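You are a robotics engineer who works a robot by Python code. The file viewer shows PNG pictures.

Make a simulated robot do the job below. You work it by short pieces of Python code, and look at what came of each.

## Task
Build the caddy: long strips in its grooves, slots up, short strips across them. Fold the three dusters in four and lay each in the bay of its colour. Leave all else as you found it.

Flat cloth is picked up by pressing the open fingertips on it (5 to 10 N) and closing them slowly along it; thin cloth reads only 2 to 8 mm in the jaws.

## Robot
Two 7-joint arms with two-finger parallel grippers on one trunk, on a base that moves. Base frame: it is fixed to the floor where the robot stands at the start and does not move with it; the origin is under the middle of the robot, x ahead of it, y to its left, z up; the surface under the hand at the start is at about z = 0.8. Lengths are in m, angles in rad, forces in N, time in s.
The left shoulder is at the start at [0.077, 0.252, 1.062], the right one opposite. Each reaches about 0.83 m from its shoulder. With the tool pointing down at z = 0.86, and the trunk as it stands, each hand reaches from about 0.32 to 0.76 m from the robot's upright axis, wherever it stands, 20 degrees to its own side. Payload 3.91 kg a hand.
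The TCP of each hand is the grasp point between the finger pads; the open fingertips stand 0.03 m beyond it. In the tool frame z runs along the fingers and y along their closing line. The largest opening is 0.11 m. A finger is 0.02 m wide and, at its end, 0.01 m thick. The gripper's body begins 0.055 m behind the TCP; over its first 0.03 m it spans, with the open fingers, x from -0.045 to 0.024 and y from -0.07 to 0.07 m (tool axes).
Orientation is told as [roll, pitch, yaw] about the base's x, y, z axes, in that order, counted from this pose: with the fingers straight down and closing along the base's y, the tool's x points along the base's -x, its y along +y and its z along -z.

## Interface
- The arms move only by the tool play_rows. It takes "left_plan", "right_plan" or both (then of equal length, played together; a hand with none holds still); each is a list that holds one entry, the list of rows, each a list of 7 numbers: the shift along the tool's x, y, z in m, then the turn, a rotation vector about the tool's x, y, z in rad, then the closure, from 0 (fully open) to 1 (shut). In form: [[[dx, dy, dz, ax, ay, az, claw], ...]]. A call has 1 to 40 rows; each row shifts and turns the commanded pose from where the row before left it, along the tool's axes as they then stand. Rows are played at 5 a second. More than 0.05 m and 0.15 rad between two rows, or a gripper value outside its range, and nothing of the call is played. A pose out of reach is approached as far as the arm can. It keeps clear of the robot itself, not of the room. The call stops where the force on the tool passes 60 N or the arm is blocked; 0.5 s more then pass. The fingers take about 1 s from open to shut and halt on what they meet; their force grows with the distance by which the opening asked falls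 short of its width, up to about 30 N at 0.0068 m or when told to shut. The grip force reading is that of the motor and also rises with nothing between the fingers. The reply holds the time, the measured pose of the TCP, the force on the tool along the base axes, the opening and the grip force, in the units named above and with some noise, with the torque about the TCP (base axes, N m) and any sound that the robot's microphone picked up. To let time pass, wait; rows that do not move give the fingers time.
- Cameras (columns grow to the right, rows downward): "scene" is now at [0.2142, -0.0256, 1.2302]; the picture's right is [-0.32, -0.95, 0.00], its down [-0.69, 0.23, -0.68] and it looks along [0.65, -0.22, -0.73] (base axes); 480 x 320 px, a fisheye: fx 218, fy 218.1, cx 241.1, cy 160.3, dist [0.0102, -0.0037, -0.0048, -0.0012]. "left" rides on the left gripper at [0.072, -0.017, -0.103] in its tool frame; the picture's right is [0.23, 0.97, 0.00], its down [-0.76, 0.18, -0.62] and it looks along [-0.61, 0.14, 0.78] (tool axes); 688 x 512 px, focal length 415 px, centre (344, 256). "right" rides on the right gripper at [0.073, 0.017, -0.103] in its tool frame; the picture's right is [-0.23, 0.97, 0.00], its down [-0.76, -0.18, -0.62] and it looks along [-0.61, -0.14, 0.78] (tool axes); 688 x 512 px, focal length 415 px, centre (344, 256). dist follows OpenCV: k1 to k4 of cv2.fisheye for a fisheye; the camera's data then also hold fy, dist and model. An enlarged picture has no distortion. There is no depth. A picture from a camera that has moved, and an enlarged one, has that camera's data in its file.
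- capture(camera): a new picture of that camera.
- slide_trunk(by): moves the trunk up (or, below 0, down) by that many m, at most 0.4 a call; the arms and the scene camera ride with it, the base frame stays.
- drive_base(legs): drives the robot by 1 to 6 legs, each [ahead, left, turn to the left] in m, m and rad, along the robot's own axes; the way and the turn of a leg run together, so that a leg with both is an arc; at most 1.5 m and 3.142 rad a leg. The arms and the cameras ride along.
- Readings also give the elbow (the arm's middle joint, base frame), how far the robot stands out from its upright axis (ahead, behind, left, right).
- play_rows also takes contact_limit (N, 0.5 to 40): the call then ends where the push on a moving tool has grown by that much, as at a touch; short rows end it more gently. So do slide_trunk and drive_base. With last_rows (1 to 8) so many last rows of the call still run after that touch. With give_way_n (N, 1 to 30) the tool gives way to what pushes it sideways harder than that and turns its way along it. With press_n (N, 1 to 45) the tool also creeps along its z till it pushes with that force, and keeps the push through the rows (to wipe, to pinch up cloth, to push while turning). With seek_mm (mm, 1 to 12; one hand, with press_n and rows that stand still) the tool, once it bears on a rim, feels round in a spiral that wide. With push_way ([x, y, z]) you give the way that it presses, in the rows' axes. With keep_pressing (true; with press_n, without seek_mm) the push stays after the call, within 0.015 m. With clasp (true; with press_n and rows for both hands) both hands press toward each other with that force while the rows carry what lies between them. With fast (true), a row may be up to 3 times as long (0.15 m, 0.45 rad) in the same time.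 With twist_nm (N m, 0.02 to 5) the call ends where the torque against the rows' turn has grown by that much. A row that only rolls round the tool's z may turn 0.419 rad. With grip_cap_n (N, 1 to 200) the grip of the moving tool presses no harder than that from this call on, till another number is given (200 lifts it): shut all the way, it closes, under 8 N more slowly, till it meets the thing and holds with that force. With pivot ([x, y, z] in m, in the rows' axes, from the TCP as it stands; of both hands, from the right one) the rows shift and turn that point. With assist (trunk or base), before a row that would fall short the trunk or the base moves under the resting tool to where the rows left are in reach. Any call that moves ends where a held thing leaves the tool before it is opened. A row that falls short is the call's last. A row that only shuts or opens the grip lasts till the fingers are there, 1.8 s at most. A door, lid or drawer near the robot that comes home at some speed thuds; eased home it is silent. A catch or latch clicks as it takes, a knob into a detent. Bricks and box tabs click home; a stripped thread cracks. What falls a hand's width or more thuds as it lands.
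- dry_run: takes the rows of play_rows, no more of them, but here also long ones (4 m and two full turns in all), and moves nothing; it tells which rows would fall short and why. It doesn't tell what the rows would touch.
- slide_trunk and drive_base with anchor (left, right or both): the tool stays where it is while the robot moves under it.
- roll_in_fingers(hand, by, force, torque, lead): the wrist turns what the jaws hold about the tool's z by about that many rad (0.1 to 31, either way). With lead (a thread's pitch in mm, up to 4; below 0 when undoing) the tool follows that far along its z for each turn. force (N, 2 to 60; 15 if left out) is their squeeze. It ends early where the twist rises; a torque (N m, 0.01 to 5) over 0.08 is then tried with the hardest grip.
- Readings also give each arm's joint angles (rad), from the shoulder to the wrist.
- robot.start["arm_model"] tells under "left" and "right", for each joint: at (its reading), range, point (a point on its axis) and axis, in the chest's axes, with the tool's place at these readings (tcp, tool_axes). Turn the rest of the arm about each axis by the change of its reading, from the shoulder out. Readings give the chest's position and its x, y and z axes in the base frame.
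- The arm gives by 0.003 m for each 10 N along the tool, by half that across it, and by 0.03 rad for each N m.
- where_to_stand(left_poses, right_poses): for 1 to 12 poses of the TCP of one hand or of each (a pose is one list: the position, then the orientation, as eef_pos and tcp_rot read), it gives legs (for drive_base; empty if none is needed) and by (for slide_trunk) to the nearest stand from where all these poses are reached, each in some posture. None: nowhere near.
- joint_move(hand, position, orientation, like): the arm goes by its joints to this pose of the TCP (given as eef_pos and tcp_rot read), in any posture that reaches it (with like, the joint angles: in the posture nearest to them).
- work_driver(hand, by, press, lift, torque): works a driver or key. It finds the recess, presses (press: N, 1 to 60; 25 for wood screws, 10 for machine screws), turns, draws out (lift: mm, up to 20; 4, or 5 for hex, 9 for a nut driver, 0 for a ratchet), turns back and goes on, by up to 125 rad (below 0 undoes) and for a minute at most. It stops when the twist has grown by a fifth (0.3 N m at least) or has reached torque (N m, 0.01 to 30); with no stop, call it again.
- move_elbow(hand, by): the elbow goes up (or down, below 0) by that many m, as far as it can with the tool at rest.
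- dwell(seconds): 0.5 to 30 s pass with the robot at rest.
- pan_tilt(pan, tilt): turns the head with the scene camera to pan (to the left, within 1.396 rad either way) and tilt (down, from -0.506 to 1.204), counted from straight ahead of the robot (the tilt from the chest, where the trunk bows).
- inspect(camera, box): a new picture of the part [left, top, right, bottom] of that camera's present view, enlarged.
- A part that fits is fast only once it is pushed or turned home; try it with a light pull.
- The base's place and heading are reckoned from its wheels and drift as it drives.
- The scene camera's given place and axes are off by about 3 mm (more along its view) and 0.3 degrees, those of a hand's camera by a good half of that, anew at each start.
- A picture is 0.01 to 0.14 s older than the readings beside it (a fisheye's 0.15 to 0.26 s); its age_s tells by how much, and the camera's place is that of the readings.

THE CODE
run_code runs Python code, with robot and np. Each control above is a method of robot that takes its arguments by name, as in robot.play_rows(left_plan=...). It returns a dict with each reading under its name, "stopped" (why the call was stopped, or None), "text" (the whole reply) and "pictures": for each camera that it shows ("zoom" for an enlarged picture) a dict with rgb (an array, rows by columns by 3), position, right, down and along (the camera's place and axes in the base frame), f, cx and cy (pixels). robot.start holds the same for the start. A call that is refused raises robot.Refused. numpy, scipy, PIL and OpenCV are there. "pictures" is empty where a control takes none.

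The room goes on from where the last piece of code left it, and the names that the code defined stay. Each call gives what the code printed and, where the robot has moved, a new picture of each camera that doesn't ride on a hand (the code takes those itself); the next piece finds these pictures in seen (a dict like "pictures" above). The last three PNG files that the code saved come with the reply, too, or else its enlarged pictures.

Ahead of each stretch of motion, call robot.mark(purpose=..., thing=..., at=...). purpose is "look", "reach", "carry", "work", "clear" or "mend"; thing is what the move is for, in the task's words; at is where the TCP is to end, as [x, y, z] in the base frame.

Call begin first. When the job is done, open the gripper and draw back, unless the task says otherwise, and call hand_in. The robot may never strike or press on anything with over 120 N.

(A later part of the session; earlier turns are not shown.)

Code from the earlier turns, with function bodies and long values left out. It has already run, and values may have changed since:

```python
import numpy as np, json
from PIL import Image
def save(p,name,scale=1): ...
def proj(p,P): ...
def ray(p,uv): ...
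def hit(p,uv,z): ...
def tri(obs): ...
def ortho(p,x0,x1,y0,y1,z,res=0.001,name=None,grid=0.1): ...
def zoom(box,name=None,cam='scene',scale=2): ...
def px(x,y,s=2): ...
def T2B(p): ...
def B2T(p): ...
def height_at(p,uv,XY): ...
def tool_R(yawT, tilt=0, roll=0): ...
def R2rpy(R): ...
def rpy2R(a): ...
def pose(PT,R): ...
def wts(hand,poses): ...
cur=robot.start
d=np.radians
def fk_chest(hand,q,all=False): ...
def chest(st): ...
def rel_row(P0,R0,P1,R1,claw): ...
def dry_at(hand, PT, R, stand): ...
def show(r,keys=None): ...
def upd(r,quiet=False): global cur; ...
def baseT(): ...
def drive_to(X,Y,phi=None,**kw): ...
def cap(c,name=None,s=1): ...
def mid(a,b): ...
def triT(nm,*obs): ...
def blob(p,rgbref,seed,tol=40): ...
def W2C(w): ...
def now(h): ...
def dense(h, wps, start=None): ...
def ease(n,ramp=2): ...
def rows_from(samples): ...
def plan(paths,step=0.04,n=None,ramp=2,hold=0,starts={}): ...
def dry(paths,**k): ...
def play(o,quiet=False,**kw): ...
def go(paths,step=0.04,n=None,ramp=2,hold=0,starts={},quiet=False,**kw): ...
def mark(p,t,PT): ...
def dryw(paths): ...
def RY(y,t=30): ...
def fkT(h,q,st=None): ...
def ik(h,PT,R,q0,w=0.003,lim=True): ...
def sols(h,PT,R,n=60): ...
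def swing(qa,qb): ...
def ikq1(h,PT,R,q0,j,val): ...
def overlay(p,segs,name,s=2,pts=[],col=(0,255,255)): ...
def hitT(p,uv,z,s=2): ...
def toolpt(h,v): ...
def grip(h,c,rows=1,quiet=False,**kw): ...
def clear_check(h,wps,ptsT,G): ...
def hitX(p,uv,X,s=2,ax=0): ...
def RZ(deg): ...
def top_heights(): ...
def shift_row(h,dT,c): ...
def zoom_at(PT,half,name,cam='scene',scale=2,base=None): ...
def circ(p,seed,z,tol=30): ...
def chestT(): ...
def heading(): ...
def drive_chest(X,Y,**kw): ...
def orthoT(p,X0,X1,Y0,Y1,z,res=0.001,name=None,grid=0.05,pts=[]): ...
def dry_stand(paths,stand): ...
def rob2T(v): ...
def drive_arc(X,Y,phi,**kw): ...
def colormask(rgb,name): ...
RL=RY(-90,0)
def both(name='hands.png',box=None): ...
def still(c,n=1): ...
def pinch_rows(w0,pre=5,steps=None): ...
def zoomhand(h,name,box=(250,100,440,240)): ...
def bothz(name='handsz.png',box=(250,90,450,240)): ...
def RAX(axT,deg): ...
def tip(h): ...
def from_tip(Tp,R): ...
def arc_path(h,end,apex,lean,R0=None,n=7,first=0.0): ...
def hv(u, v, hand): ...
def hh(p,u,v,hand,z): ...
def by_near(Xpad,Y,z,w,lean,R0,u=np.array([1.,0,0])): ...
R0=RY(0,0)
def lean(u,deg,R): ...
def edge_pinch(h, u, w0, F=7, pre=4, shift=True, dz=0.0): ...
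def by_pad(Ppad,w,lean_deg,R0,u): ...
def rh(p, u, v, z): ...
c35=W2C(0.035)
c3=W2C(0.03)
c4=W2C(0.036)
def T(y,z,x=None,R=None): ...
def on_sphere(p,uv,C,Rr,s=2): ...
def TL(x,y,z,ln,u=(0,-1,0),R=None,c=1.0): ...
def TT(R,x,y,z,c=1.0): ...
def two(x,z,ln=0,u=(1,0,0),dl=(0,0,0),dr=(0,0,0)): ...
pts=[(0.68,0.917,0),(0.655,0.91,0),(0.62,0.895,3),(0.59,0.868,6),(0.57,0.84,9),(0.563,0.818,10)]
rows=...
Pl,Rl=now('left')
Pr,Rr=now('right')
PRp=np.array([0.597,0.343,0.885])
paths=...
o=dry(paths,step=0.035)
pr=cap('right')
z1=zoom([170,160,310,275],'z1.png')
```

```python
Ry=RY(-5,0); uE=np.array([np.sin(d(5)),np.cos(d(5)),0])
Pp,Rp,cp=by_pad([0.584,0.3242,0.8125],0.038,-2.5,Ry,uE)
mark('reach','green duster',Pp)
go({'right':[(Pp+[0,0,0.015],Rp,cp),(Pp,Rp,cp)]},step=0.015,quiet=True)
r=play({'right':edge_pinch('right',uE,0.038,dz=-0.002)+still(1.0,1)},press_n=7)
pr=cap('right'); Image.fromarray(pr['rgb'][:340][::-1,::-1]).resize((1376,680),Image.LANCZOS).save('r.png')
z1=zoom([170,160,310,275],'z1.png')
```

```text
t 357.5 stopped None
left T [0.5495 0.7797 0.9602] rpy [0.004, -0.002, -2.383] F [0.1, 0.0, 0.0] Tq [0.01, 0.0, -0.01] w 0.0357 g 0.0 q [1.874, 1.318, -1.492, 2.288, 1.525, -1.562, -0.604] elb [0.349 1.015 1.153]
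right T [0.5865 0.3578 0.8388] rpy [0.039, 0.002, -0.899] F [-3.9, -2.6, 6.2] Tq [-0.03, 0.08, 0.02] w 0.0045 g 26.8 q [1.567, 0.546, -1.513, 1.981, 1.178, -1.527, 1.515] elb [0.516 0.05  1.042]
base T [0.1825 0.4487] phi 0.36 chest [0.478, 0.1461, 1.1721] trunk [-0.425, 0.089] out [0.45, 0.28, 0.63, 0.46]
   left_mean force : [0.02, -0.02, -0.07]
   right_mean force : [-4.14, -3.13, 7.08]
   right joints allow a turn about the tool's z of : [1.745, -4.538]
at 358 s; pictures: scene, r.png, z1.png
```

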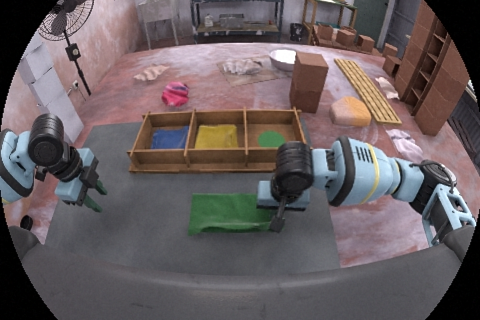

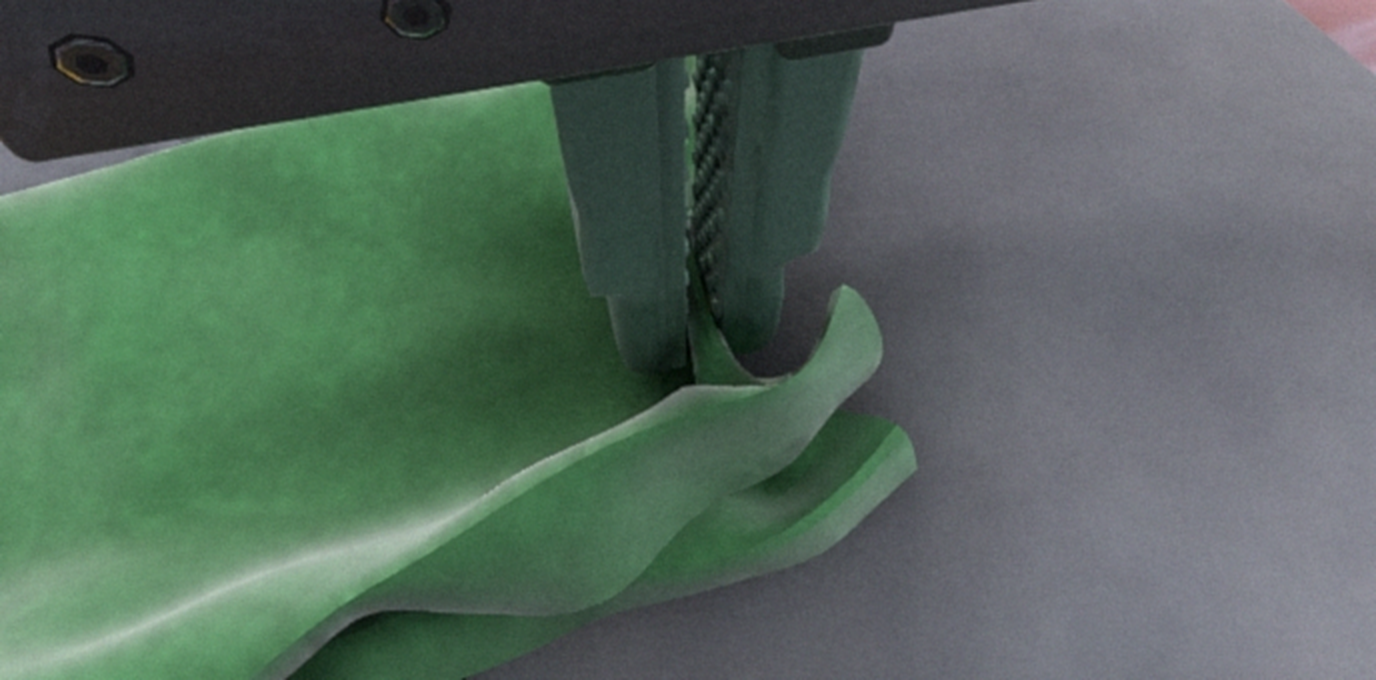

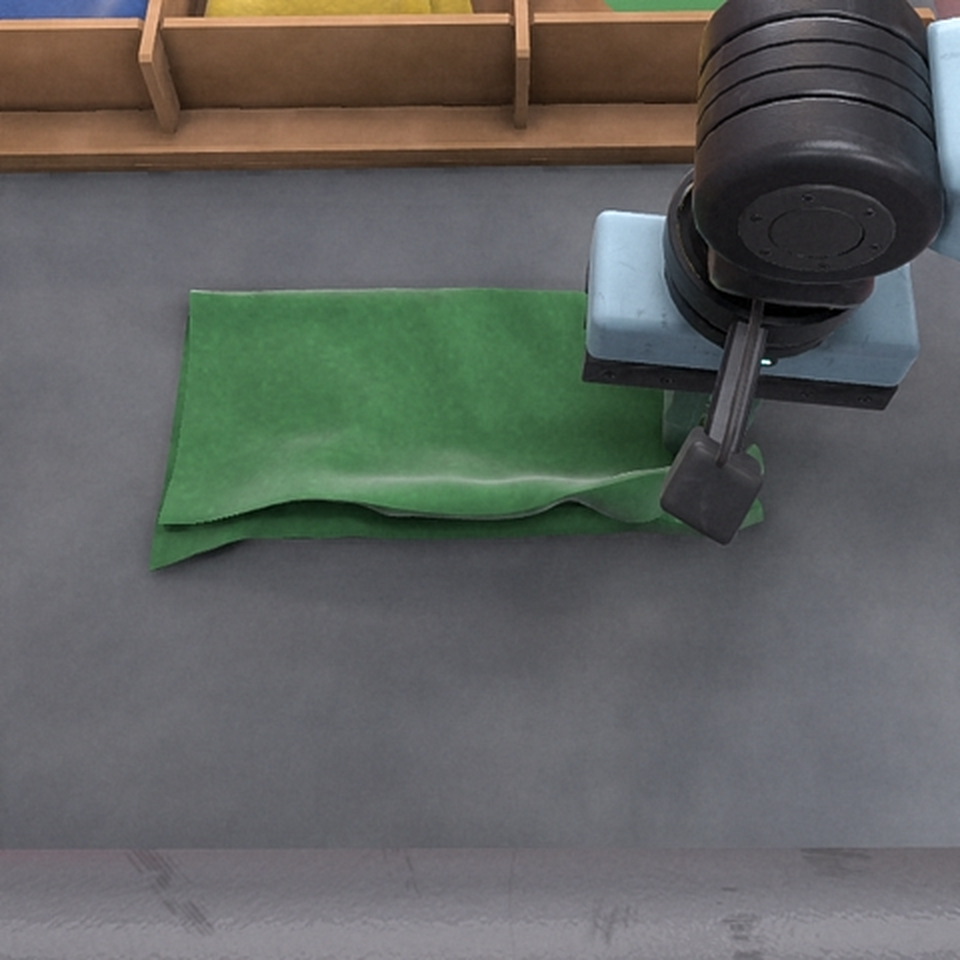

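```python
Xs=0.585
path=[T(0.360,0.84,0.5865,R=Rp),T(0.362,0.92),T(0.352,1.0),T(0.328,1.05),T(0.318,1.064)]
o=dry({'right':path},step=0.02)
mark('work','green duster',path[-1][0])
play(o)
pr=cap('right'); Image.fromarray(pr['rgb'][:340][::-1,::-1]).resize((1376,680),Image.LANCZOS).save('r.png')
ps=cap('scene')
z1=zoom_at([0.575,0.33,0.92],58,'z1.png',base=ps)
```

```text
rows 14
every row is in reach
t 360.7 stopped None
left T [0.5497 0.78   0.9602] rpy [0.004, -0.002, -2.383] F [0.2, 0.3, 0.0] Tq [-0.05, 0.04, -0.02] w 0.0357 g 0.0 q [1.876, 1.318, -1.492, 2.288, 1.525, -1.562, -0.604] elb [0.349 1.015 1.153]
right T [0.5862 0.3181 1.0919] rpy [0.002, 0.002, -0.81] F [-0.1, -0.2, -0.1] Tq [0.02, -0.01, -0.02] w 0.0035 g 23.8 q [2.143, 0.635, -1.365, 2.049, 1.822, -1.773, 1.454] elb [0.523 0.024 1.213]
base T [0.1825 0.4487] phi 0.36 chest [0.4784, 0.146, 1.172] trunk [-0.425, 0.089] out [0.45, 0.28, 0.64, 0.49]
   right joints allow a turn about the tool's z of : [1.571, -4.363]
at 362 s; pictures: scene, r.png, z1.png
```

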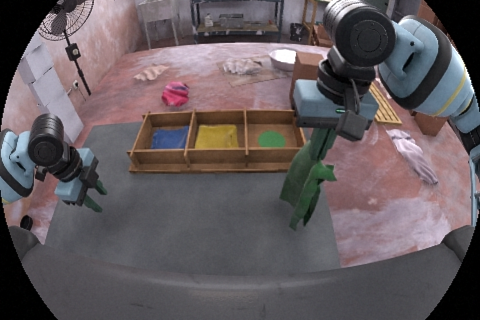

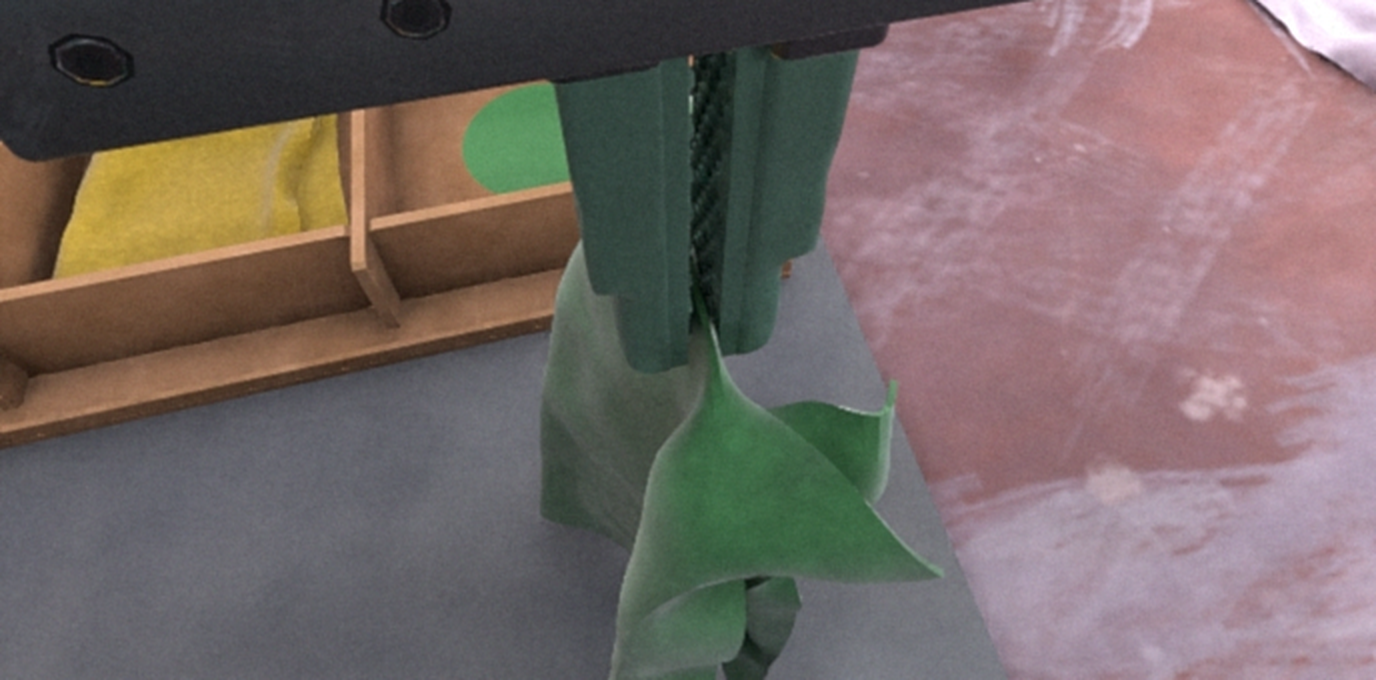

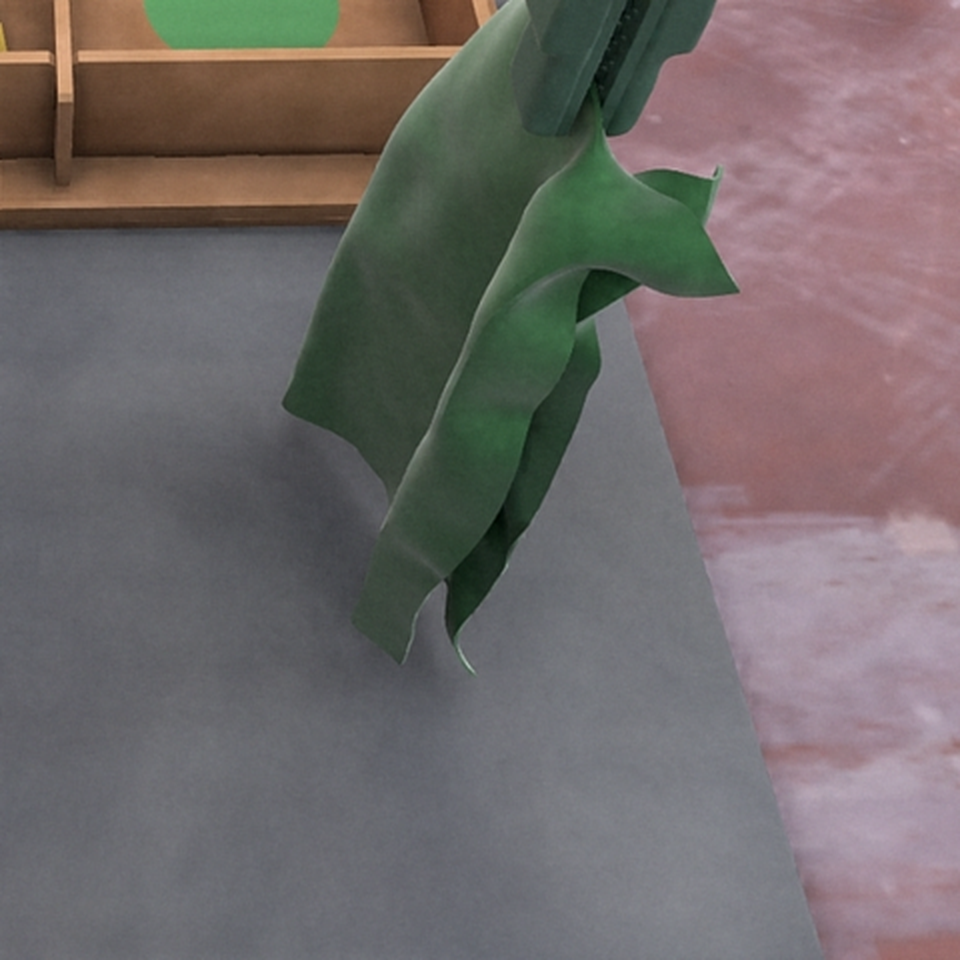

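```python
path=[T(0.322,1.043),T(0.365,1.032),T(0.415,1.023),T(0.465,1.007),T(0.525,0.986),T(0.575,0.956),T(0.61,0.918)]
o=dry({'right':path},step=0.018)
mark('work','green duster',path[-1][0])
play(o)
pr=cap('right'); Image.fromarray(pr['rgb'][:340][::-1,::-1]).resize((1376,680),Image.LANCZOS).save('r.png')
z2=zoom([165,165,280,260],'z2.png')
```

```text
rows 22
every row is in reach
t 369.8 stopped None
left T [0.5497 0.78   0.9602] rpy [0.004, -0.002, -2.383] F [0.3, 0.2, 0.2] Tq [-0.03, 0.05, -0.01] w 0.0357 g 0.1 q [1.88, 1.319, -1.489, 2.29, 1.529, -1.564, -0.602] elb [0.349 1.015 1.152]
right T [0.5855 0.6104 0.9478] rpy [0.005, -0.005, -0.82] F [-0.1, -0.3, 0.2] Tq [0.02, 0.0, -0.01] w 0.0035 g 23.6 q [1.951, -0.227, -1.602, 1.351, 1.529, -1.536, 1.59] elb [0.559 0.302 1.148]
base T [0.1825 0.4487] phi 0.36 chest [0.4785, 0.1458, 1.1706] trunk [-0.425, 0.089] out [0.46, 0.28, 0.64, 0.32]
   right joints allow a turn about the tool's z of : [1.396, -4.538]
at 370 s; pictures: scene, r.png, z2.png
```

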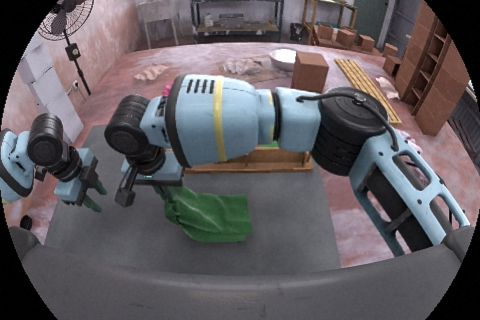

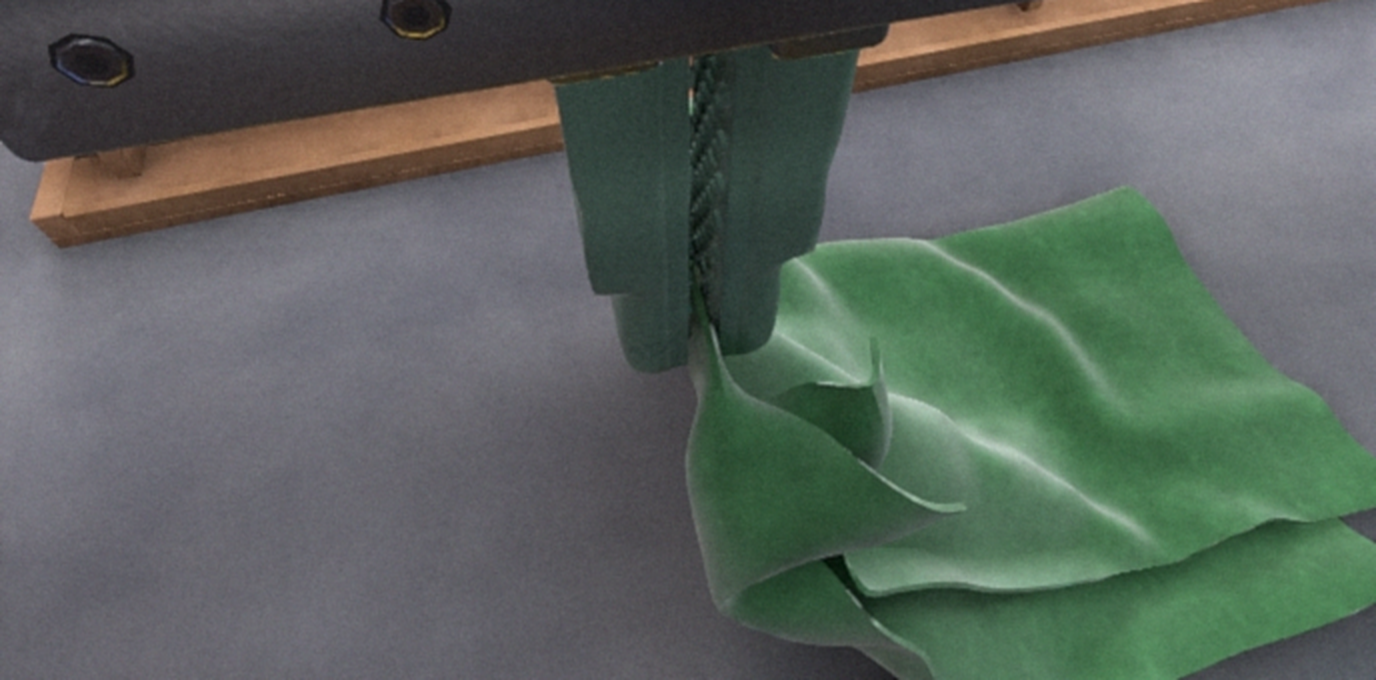

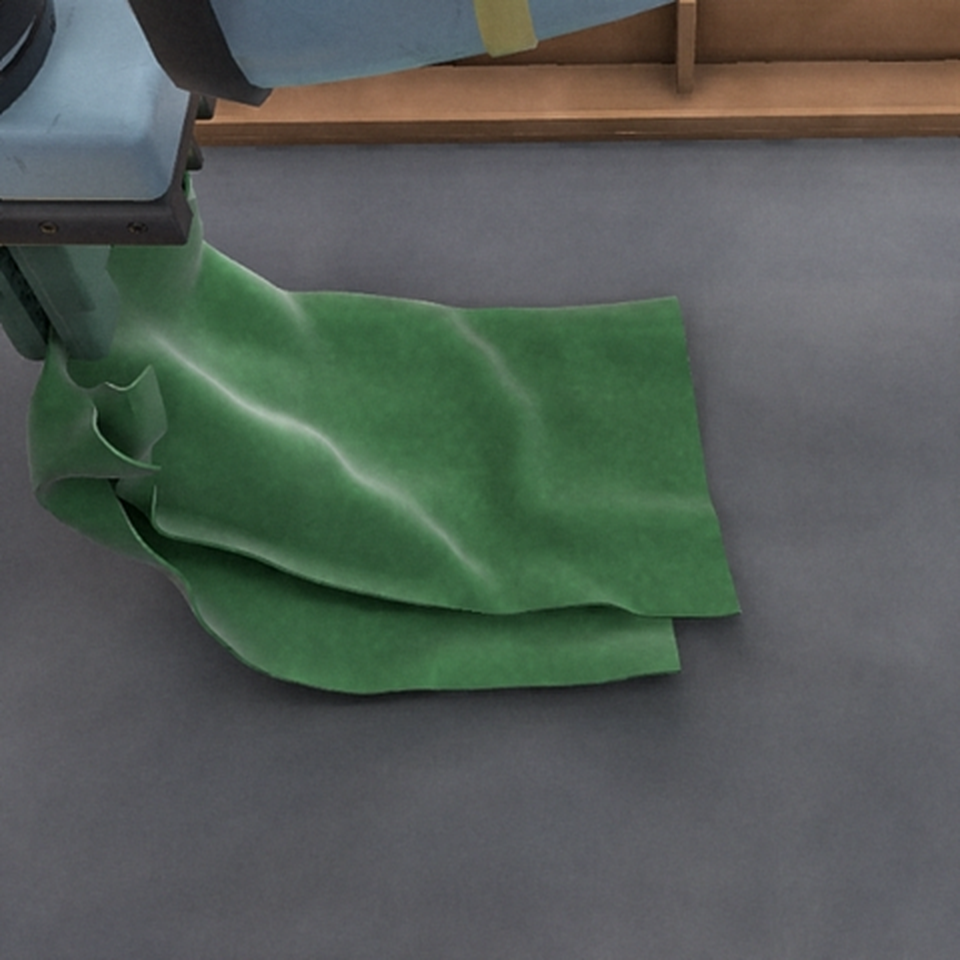

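```python
for nm,(u,v),z in [('crease',(677,297),0.814),('top',(740,613),0.811),('under',(680,670),0.81),('cross',(672,618),0.809),('end mid',(705,470),0.811),('far mid',(400,300),0.815),('near top',(400,600),0.818),('near under',(400,692),0.812)]:
    print('S',nm,hitT(z2,(u,v),z).round(4))
for nm,(u,v),z in [('crease',(1128,188),0.814),('end',(1230,320),0.811),('cross',(1340,518),0.81),('near',(1180,678),0.811)]:
    print(nm,rh(pr,u,v,z).round(4))
```

```text
S crease [0.6555 0.438  0.814 ]
S top [0.5432 0.4188 0.811 ]
S under [0.5257 0.438  0.81  ]
S cross [0.5422 0.4404 0.809 ]
S end mid [0.5912 0.429  0.811 ]
S far mid [0.6532 0.5371 0.815 ]
S near top [0.5443 0.5262 0.818 ]
S near under [0.518  0.5243 0.812 ]
crease [0.6498 0.4349 0.814 ]
end [0.5961 0.4303 0.811 ]
cross [0.5357 0.4385 0.81  ]
near [0.5124 0.5045 0.811 ]
at 370 s; pictures: none, as the robot has not moved
```

```python
path=[TL(0.585,0.588,0.913,0),TL(0.587,0.555,0.907,2),TL(0.592,0.52,0.892,6),TL(0.596,0.485,0.864,10),TL(0.598,0.464,0.836,14),TL(0.599,0.457,0.819,15)]
o=dry({'right':path},step=0.016)
mark('work','green duster',path[-1][0])
play(o)
pr=cap('right'); Image.fromarray(pr['rgb'][:340][::-1,::-1]).resize((1376,680),Image.LANCZOS).save('r.png')
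z2=zoom([178,175,273,260],'z2.png')
```

```text
rows 14
every row is in reach
t 372.8 stopped None
left T [0.5497 0.7801 0.9601] rpy [0.004, -0.002, -2.381] F [0.2, 0.4, 0.1] Tq [-0.05, 0.04, -0.01] w 0.0357 g 0.1 q [1.878, 1.319, -1.491, 2.29, 1.527, -1.564, -0.604] elb [0.349 1.015 1.153]
right T [0.5984 0.4485 0.8482] rpy [0.253, 0.005, -0.813] F [-0.3, -0.3, 0.6] Tq [0.0, 0.01, 0.01] w 0.0034 g 23.8 q [1.738, 0.386, -1.681, 1.855, 1.307, -1.192, 1.499] elb [0.551 0.1   1.08 ]
base T [0.1825 0.4487] phi 0.36 chest [0.4785, 0.1459, 1.171] trunk [-0.425, 0.089] out [0.47, 0.28, 0.64, 0.41]
   right joints allow a turn about the tool's z of : [1.571, -4.538]
at 373 s; pictures: scene, r.png, z2.png
```

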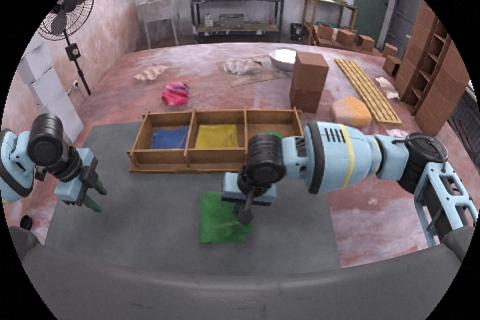

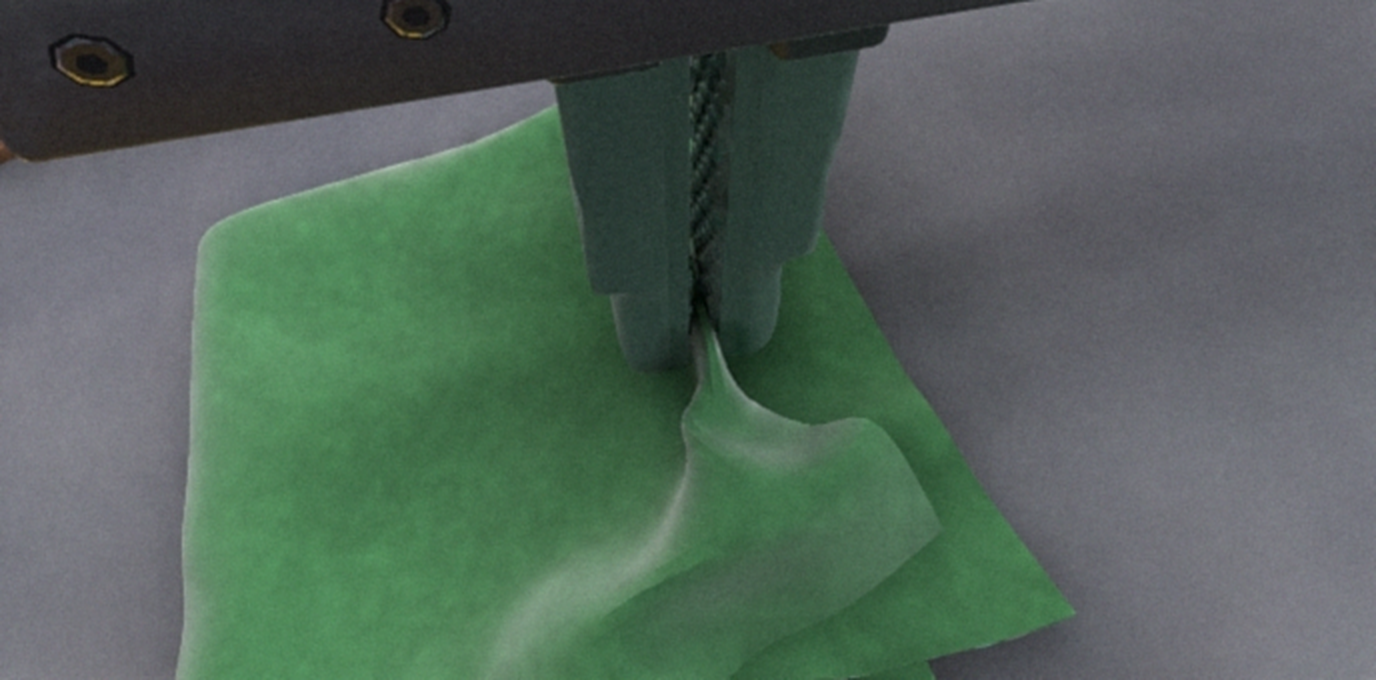

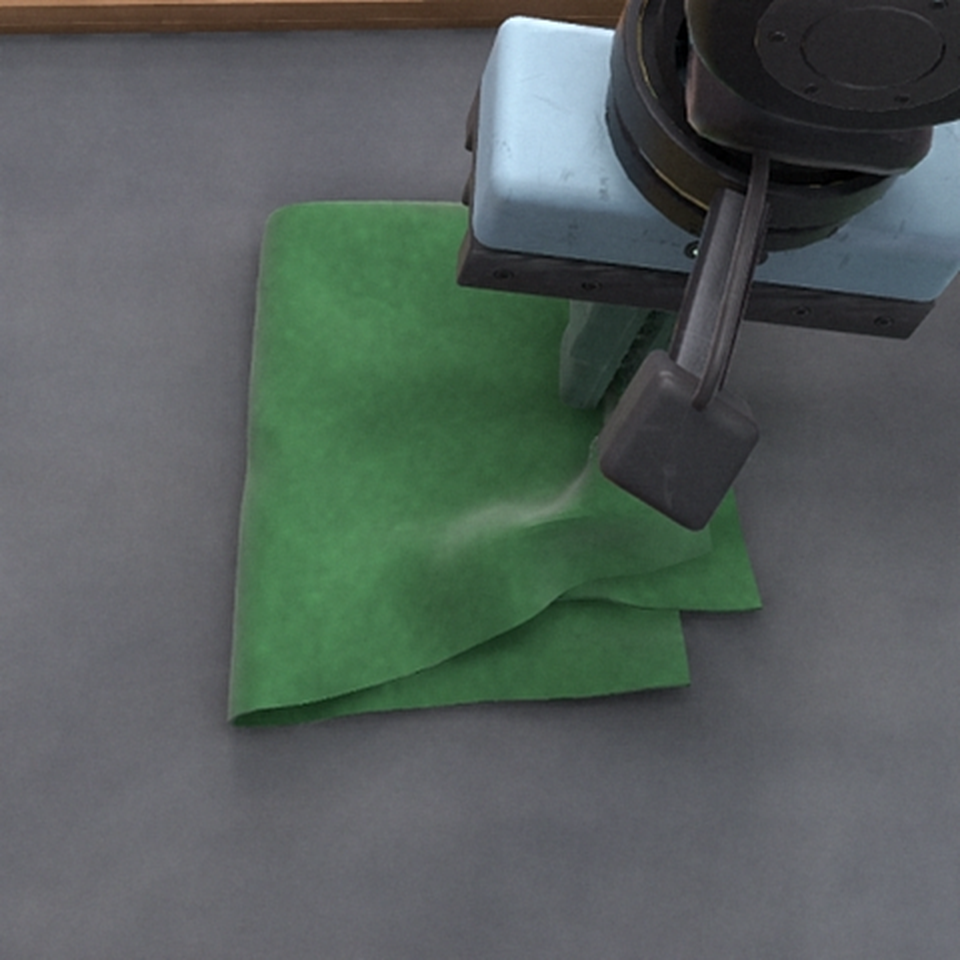

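```python
P,R=now('right')
mark('work','green duster',P+[-0.025,0.006,-0.005])
rows=[shift_row('right',[0,-0.001,-0.003],1.0)]+still(1.0,2)+[shift_row('right',[-0.005,0.0016,0],1.0) for _ in range(5)]+still(1.0,1)
play({'right':rows},press_n=3)
pr=cap('right'); Image.fromarray(pr['rgb'][:340][::-1,::-1]).resize((1376,680),Image.LANCZOS).save('r.png')
z2=zoom([178,175,273,260],'z2.png')
```

```text
t 374.9 stopped None
left T [0.5497 0.7801 0.9601] rpy [0.004, -0.002, -2.383] F [0.2, 0.5, 0.1] Tq [-0.07, 0.03, -0.01] w 0.0357 g 0.1 q [1.878, 1.319, -1.491, 2.29, 1.527, -1.564, -0.604] elb [0.349 1.015 1.153]
right T [0.574  0.4571 0.8414] rpy [0.253, 0.002, -0.813] F [0.8, -1.2, 2.7] Tq [0.0, -0.02, 0.02] w 0.0034 g 23.4 q [1.714, 0.37, -1.695, 1.913, 1.248, -1.199, 1.583] elb [0.55  0.105 1.071]
base T [0.1825 0.4487] phi 0.36 chest [0.4785, 0.1459, 1.1711] trunk [-0.425, 0.089] out [0.45, 0.28, 0.64, 0.4]
   right joints allow a turn about the tool's z of : [2.094, -4.712]
at 375 s; pictures: scene, r.png, z2.png
```

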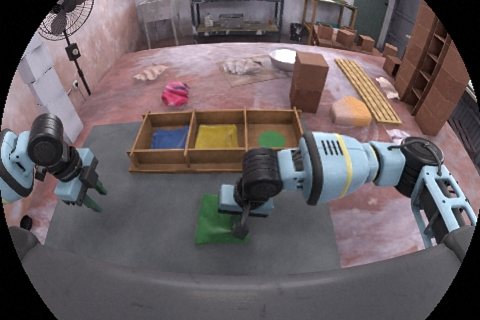

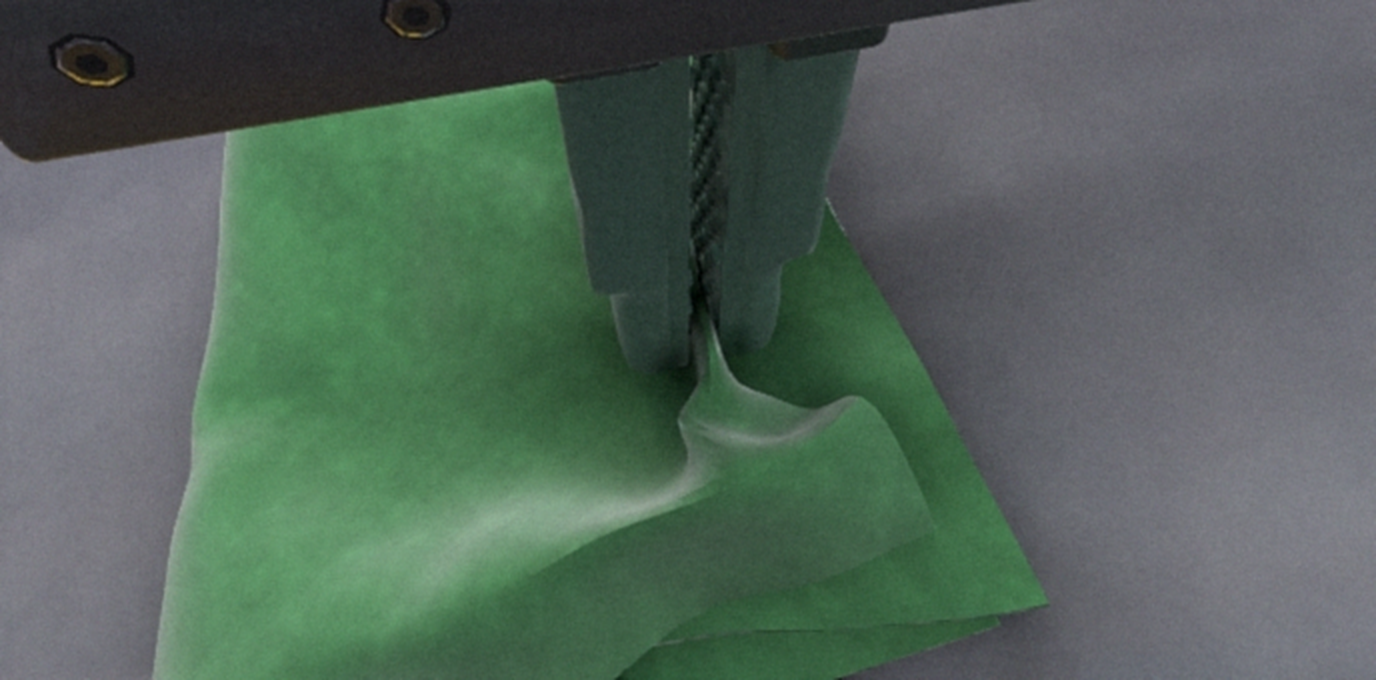

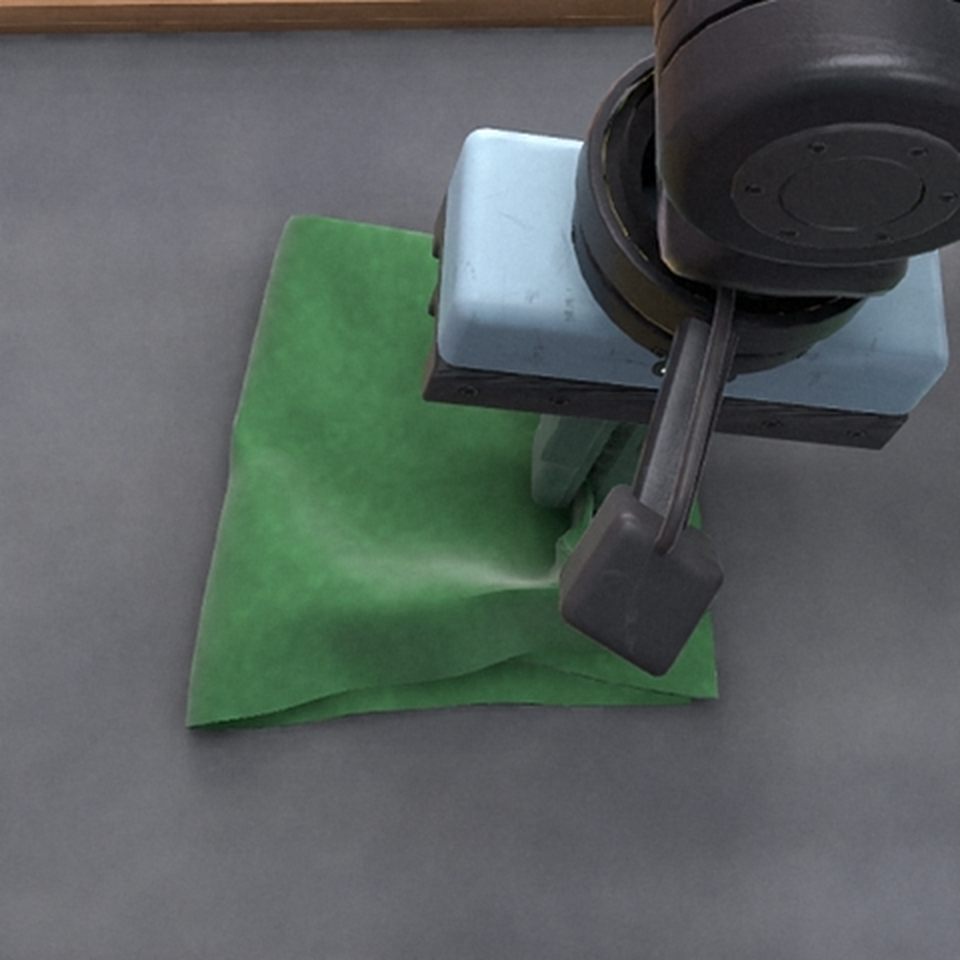

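```python
sf=hitT(z2,(292,217),0.815); sn=hitT(z2,(188,725),0.812); print(sf,sn)
ang=np.degrees(np.arctan2(sf[1]-sn[1],sf[0]-sn[0])); print(ang)
mid=(sf+sn)/2+[-0.005,-0.004,0]
Ry=RY(ang,0); uS=np.array([np.sin(d(ang)),-np.cos(d(ang)),0])
mark('clear','green duster',[0.572,0.44,0.87])
rows=[shift_row('right',[0,-0.001,0.005],1.0),shift_row('right',[-0.002,-0.008,0.001],1.0),shift_row('right',[0,-0.006,0],W2C(0.018)),shift_row('right',[0,-0.008,0.001],c3),shift_row('right',[0,-0.006,0.003],c3),shift_row('right',[0,-0.002,0.007],c3)]
play({'right':rows},quiet=True)
P,R=now('right')
Pp,Rp,cp=by_pad([mid[0],mid[1]+0.003,0.8125],0.038,-4.5,Ry,uS)
mark('reach','green duster',Pp)
go({'right':[(P+[0,0,0.028],R,c3),([0.576,0.50,0.895],RY(ang/2,0),cp),(Pp+[0,0,0.042],Rp,cp)]},step=0.025)
pr=cap('right'); Image.fromarray(pr['rgb'][:340][::-1,::-1]).resize((1376,680),Image.LANCZOS).save('r.png')
z2=zoom([178,175,273,260],'z2.png')
```

```text
[0.6544 0.553  0.815 ] [0.5116 0.5633 0.812 ]
-4.102082428173823
t 378.9 stopped None
left T [0.5497 0.7802 0.9603] rpy [0.004, -0.002, -2.383] F [0.1, 0.1, 0.1] Tq [-0.01, 0.03, -0.01] w 0.0357 g 0.0 q [1.881, 1.319, -1.487, 2.29, 1.531, -1.566, -0.602] elb [0.35  1.016 1.152]
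right T [0.5767 0.5412 0.8866] rpy [-0.082, 0.002, -0.882] F [-0.1, -0.2, -0.1] Tq [0.02, -0.01, 0.0] w 0.0375 g 0.1 q [1.868, -0.07, -1.696, 1.546, 1.459, -1.534, 1.703] elb [0.569 0.251 1.116]
base T [0.1825 0.4487] phi 0.36 chest [0.4787, 0.1457, 1.1701] trunk [-0.424, 0.09] out [0.46, 0.28, 0.64, 0.31]
   right joints allow a turn about the tool's z of : [1.222, -4.712]
at 379 s; pictures: scene, r.png, z2.png
```

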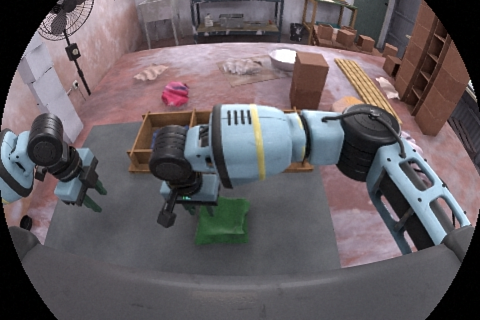

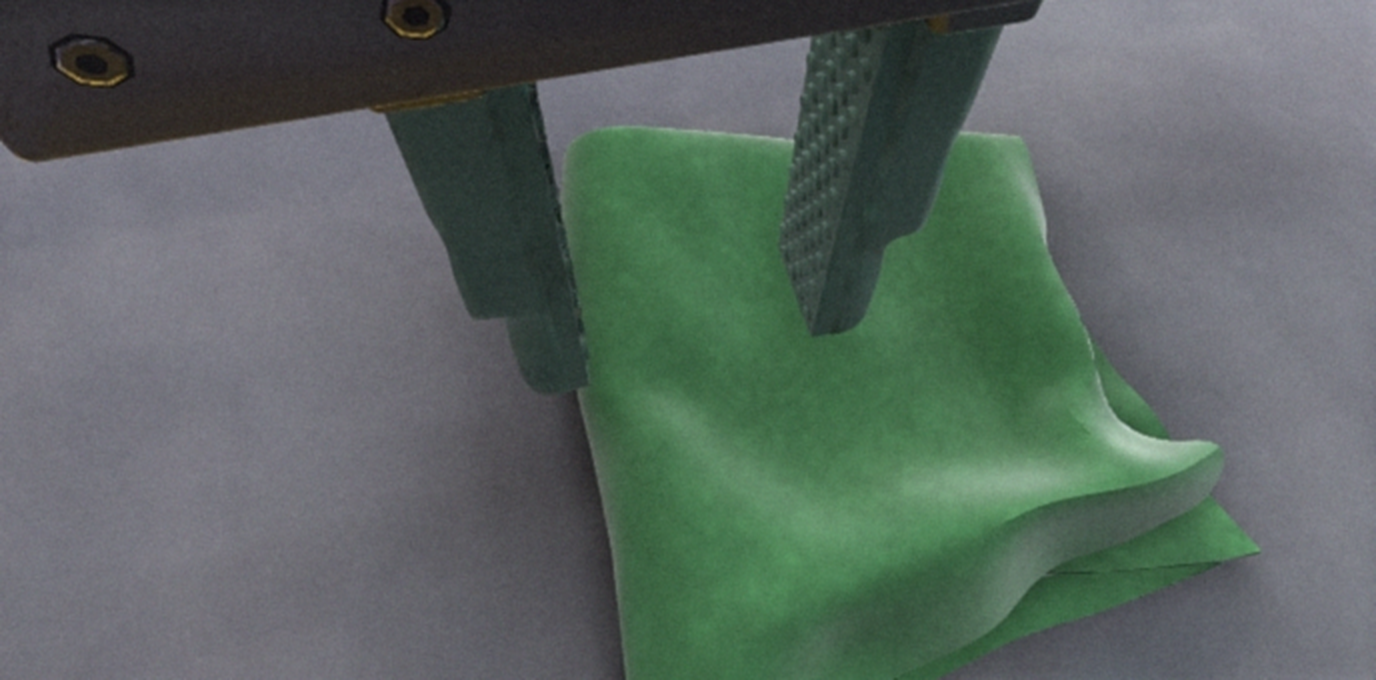

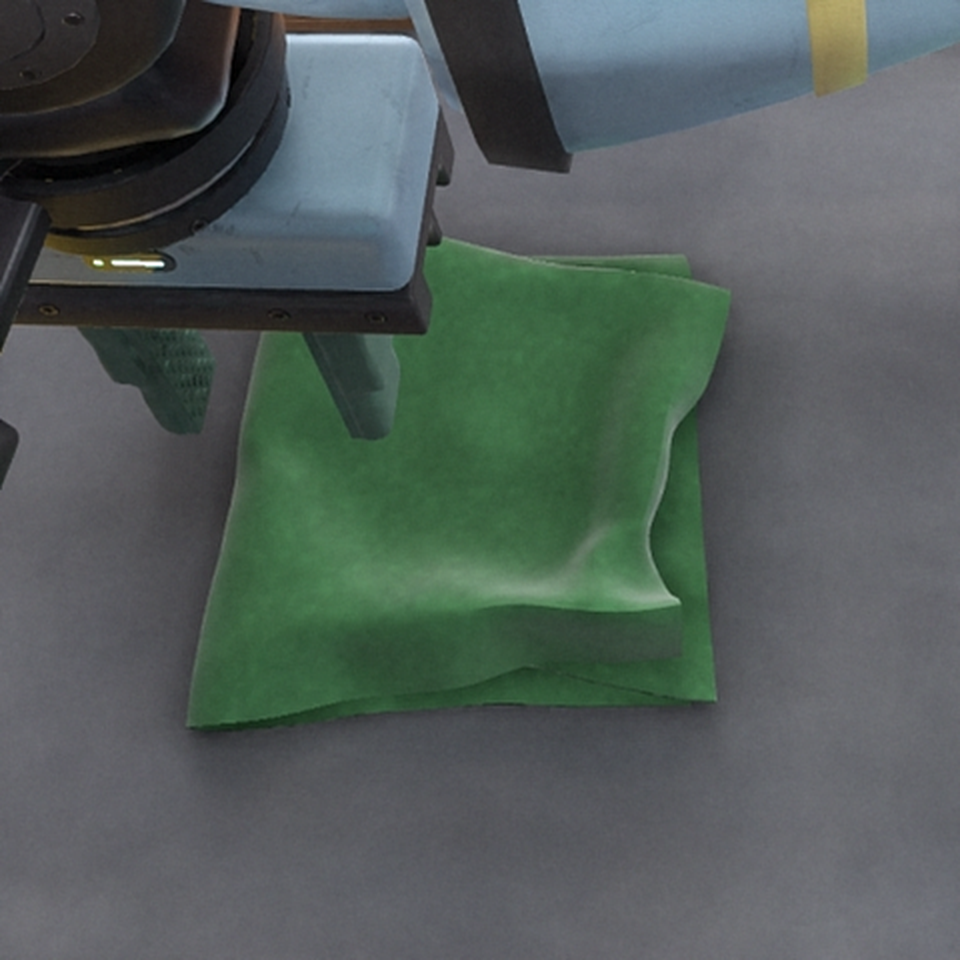

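```python
def rv(u,v): return (687.5-u/2+0.25,339.5-v/2+0.25)
triT('ridge end',(pr,rv(1219,446)),(z2,px(680,601)))
triT('top corner',(pr,rv(1211,497)),(z2,px(682,657)))
triT('L2 corner',(pr,rv(1259,551)),(z2,px(717,701)))
triT('far top corner',(pr,rv(1022,137)),(z2,px(731,292)))
sp=np.array([rh(pr,u,v,0.814) for u,v in [(564,170),(583,410),(605,510),(626,678)]]); print(sp.round(4))
z3=zoom([225,212,262,249],'z3.png')
```

```text
ridge end [0.5321 0.4411 0.8366] [array([1.7, 6.8]), array([-1.1,  5.4])]
top corner [0.5241 0.4402 0.824 ] [array([0.6, 2.8]), array([-0.6,  2.2])]
L2 corner [0.5141 0.4319 0.8177] [array([1.3, 6.4]), array([-1.5,  4.9])]
far top corner [0.6231 0.425  0.824 ] [array([1.9, 4. ]), array([0.8, 4.4])]
[[0.6456 0.5492 0.814 ]
 [0.5786 0.5589 0.814 ]
 [0.5569 0.5592 0.814 ]
 [0.5273 0.5624 0.814 ]]
at 379 s; pictures: z3.png
```

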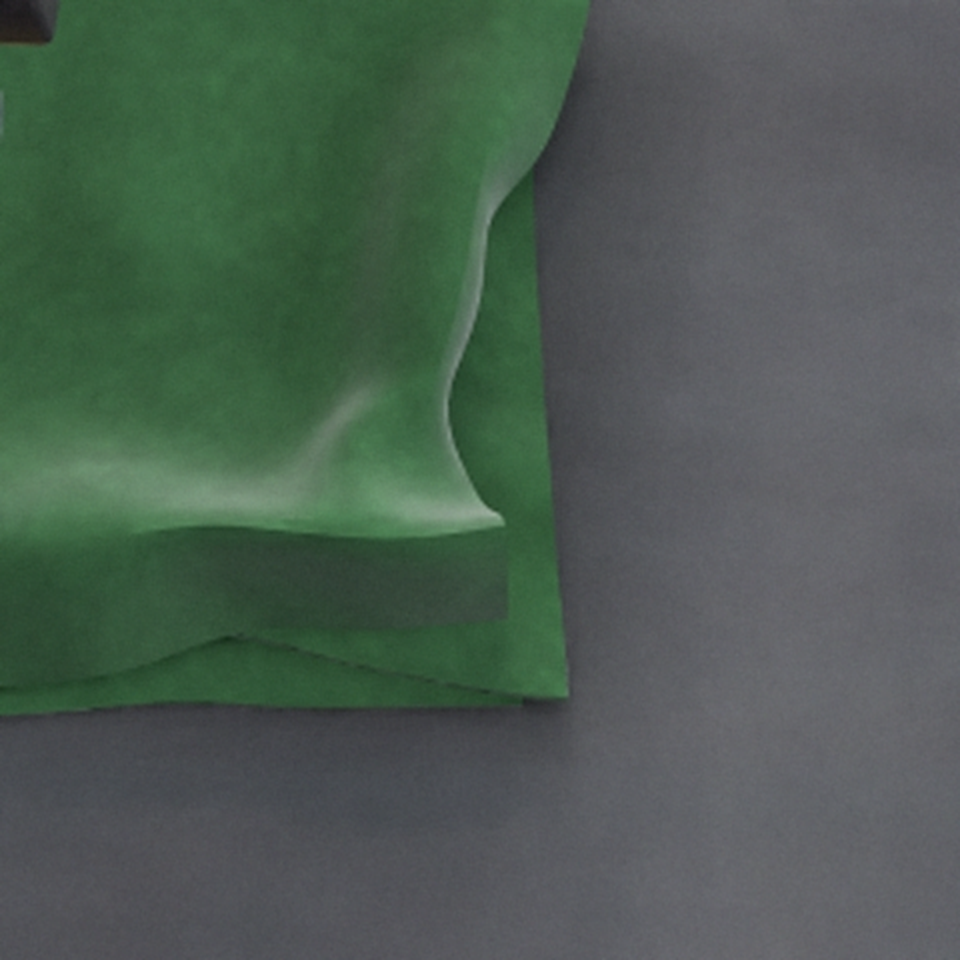

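```python
ang=-6.0
Ry=RY(ang,0); uS=np.array([np.sin(d(ang)),-np.cos(d(ang)),0])
Pp,Rp,cp=by_pad(np.array([0.578,0.5588,0.8125])-uS*0.003,0.038,-4.5,Ry,uS)
mark('reach','green duster',Pp)
go({'right':[(Pp+[0,0,0.015],Rp,cp),(Pp,Rp,cp)]},step=0.015,quiet=True)
r=play({'right':edge_pinch('right',uS,0.038,dz=-0.002)},press_n=7)
pr=cap('right'); Image.fromarray(pr['rgb'][:340][::-1,::-1]).resize((1376,680),Image.LANCZOS).save('r0.png')
if r['stopped'] is None and 0.003<cur['right_opening' if 'right_opening' in cur else [k for k in cur if 'right' in k and ('open' in k or 'width' in k)][0]]<0.014:
    P,R=now('right')
    mark('carry','green duster',[0.70,0.27,1.045])
    go({'right':[(P+[0,0,0.03],R,1.0),(P+[0.005,-0.005,0.12],RY(-3,0),1.0),([0.605,0.48,1.025],R0,1.0),([0.70,0.27,1.045],R0,1.0)]},step=0.025)
    pr=cap('right'); Image.fromarray(pr['rgb'][:340][::-1,::-1]).resize((1376,680),Image.LANCZOS).save('r.png')
    z2=zoom([235,95,345,205],'z2.png')
```

```text
t 382.4 stopped None
left T [0.5495 0.7803 0.9601] rpy [0.004, -0.002, -2.381] F [0.4, 0.0, -0.1] Tq [0.01, 0.06, -0.01] w 0.0357 g 0.1 q [1.88, 1.319, -1.487, 2.29, 1.531, -1.566, -0.602] elb [0.35  1.016 1.152]
right T [0.5752 0.5301 0.8396] rpy [-0.068, -0.003, -0.922] F [3.3, 1.1, 6.3] Tq [0.06, -0.1, 0.0] w 0.0079 g 8.5 q [1.784, -0.038, -1.749, 1.552, 1.368, -1.468, 1.737] elb [0.565 0.24  1.087]
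base T [0.1826 0.4488] phi 0.36 chest [0.4787, 0.146, 1.1701] trunk [-0.424, 0.09] out [0.46, 0.28, 0.64, 0.31]
   right joints allow a turn about the tool's z of : [1.571, -4.712]
t 386.9 stopped None
left T [0.5497 0.7801 0.9602] rpy [0.004, -0.002, -2.381] F [0.6, 0.2, -0.2] Tq [-0.02, 0.08, -0.01] w 0.0357 g 0.0 q [1.88, 1.319, -1.487, 2.29, 1.529, -1.566, -0.602] elb [0.349 1.015 1.152]
right T [0.7003 0.2684 1.0436] rpy [-0.011, 0.002, -0.814] F [0.1, -0.1, 0.0] Tq [0.0, 0.04, 0.01] w 0.0077 g 7.2 q [2.049, 0.644, -1.433, 1.688, 1.632, -1.745, 1.056] elb [0.526 0.022 1.182]
base T [0.1825 0.4487] phi 0.36 chest [0.4787, 0.1457, 1.1702] trunk [-0.423, 0.091] out [0.57, 0.28, 0.64, 0.5]
   right joints allow a turn about the tool's z of : [1.92, -4.014]
at 388 s; pictures: scene, r0.png, r.png, z2.png
```

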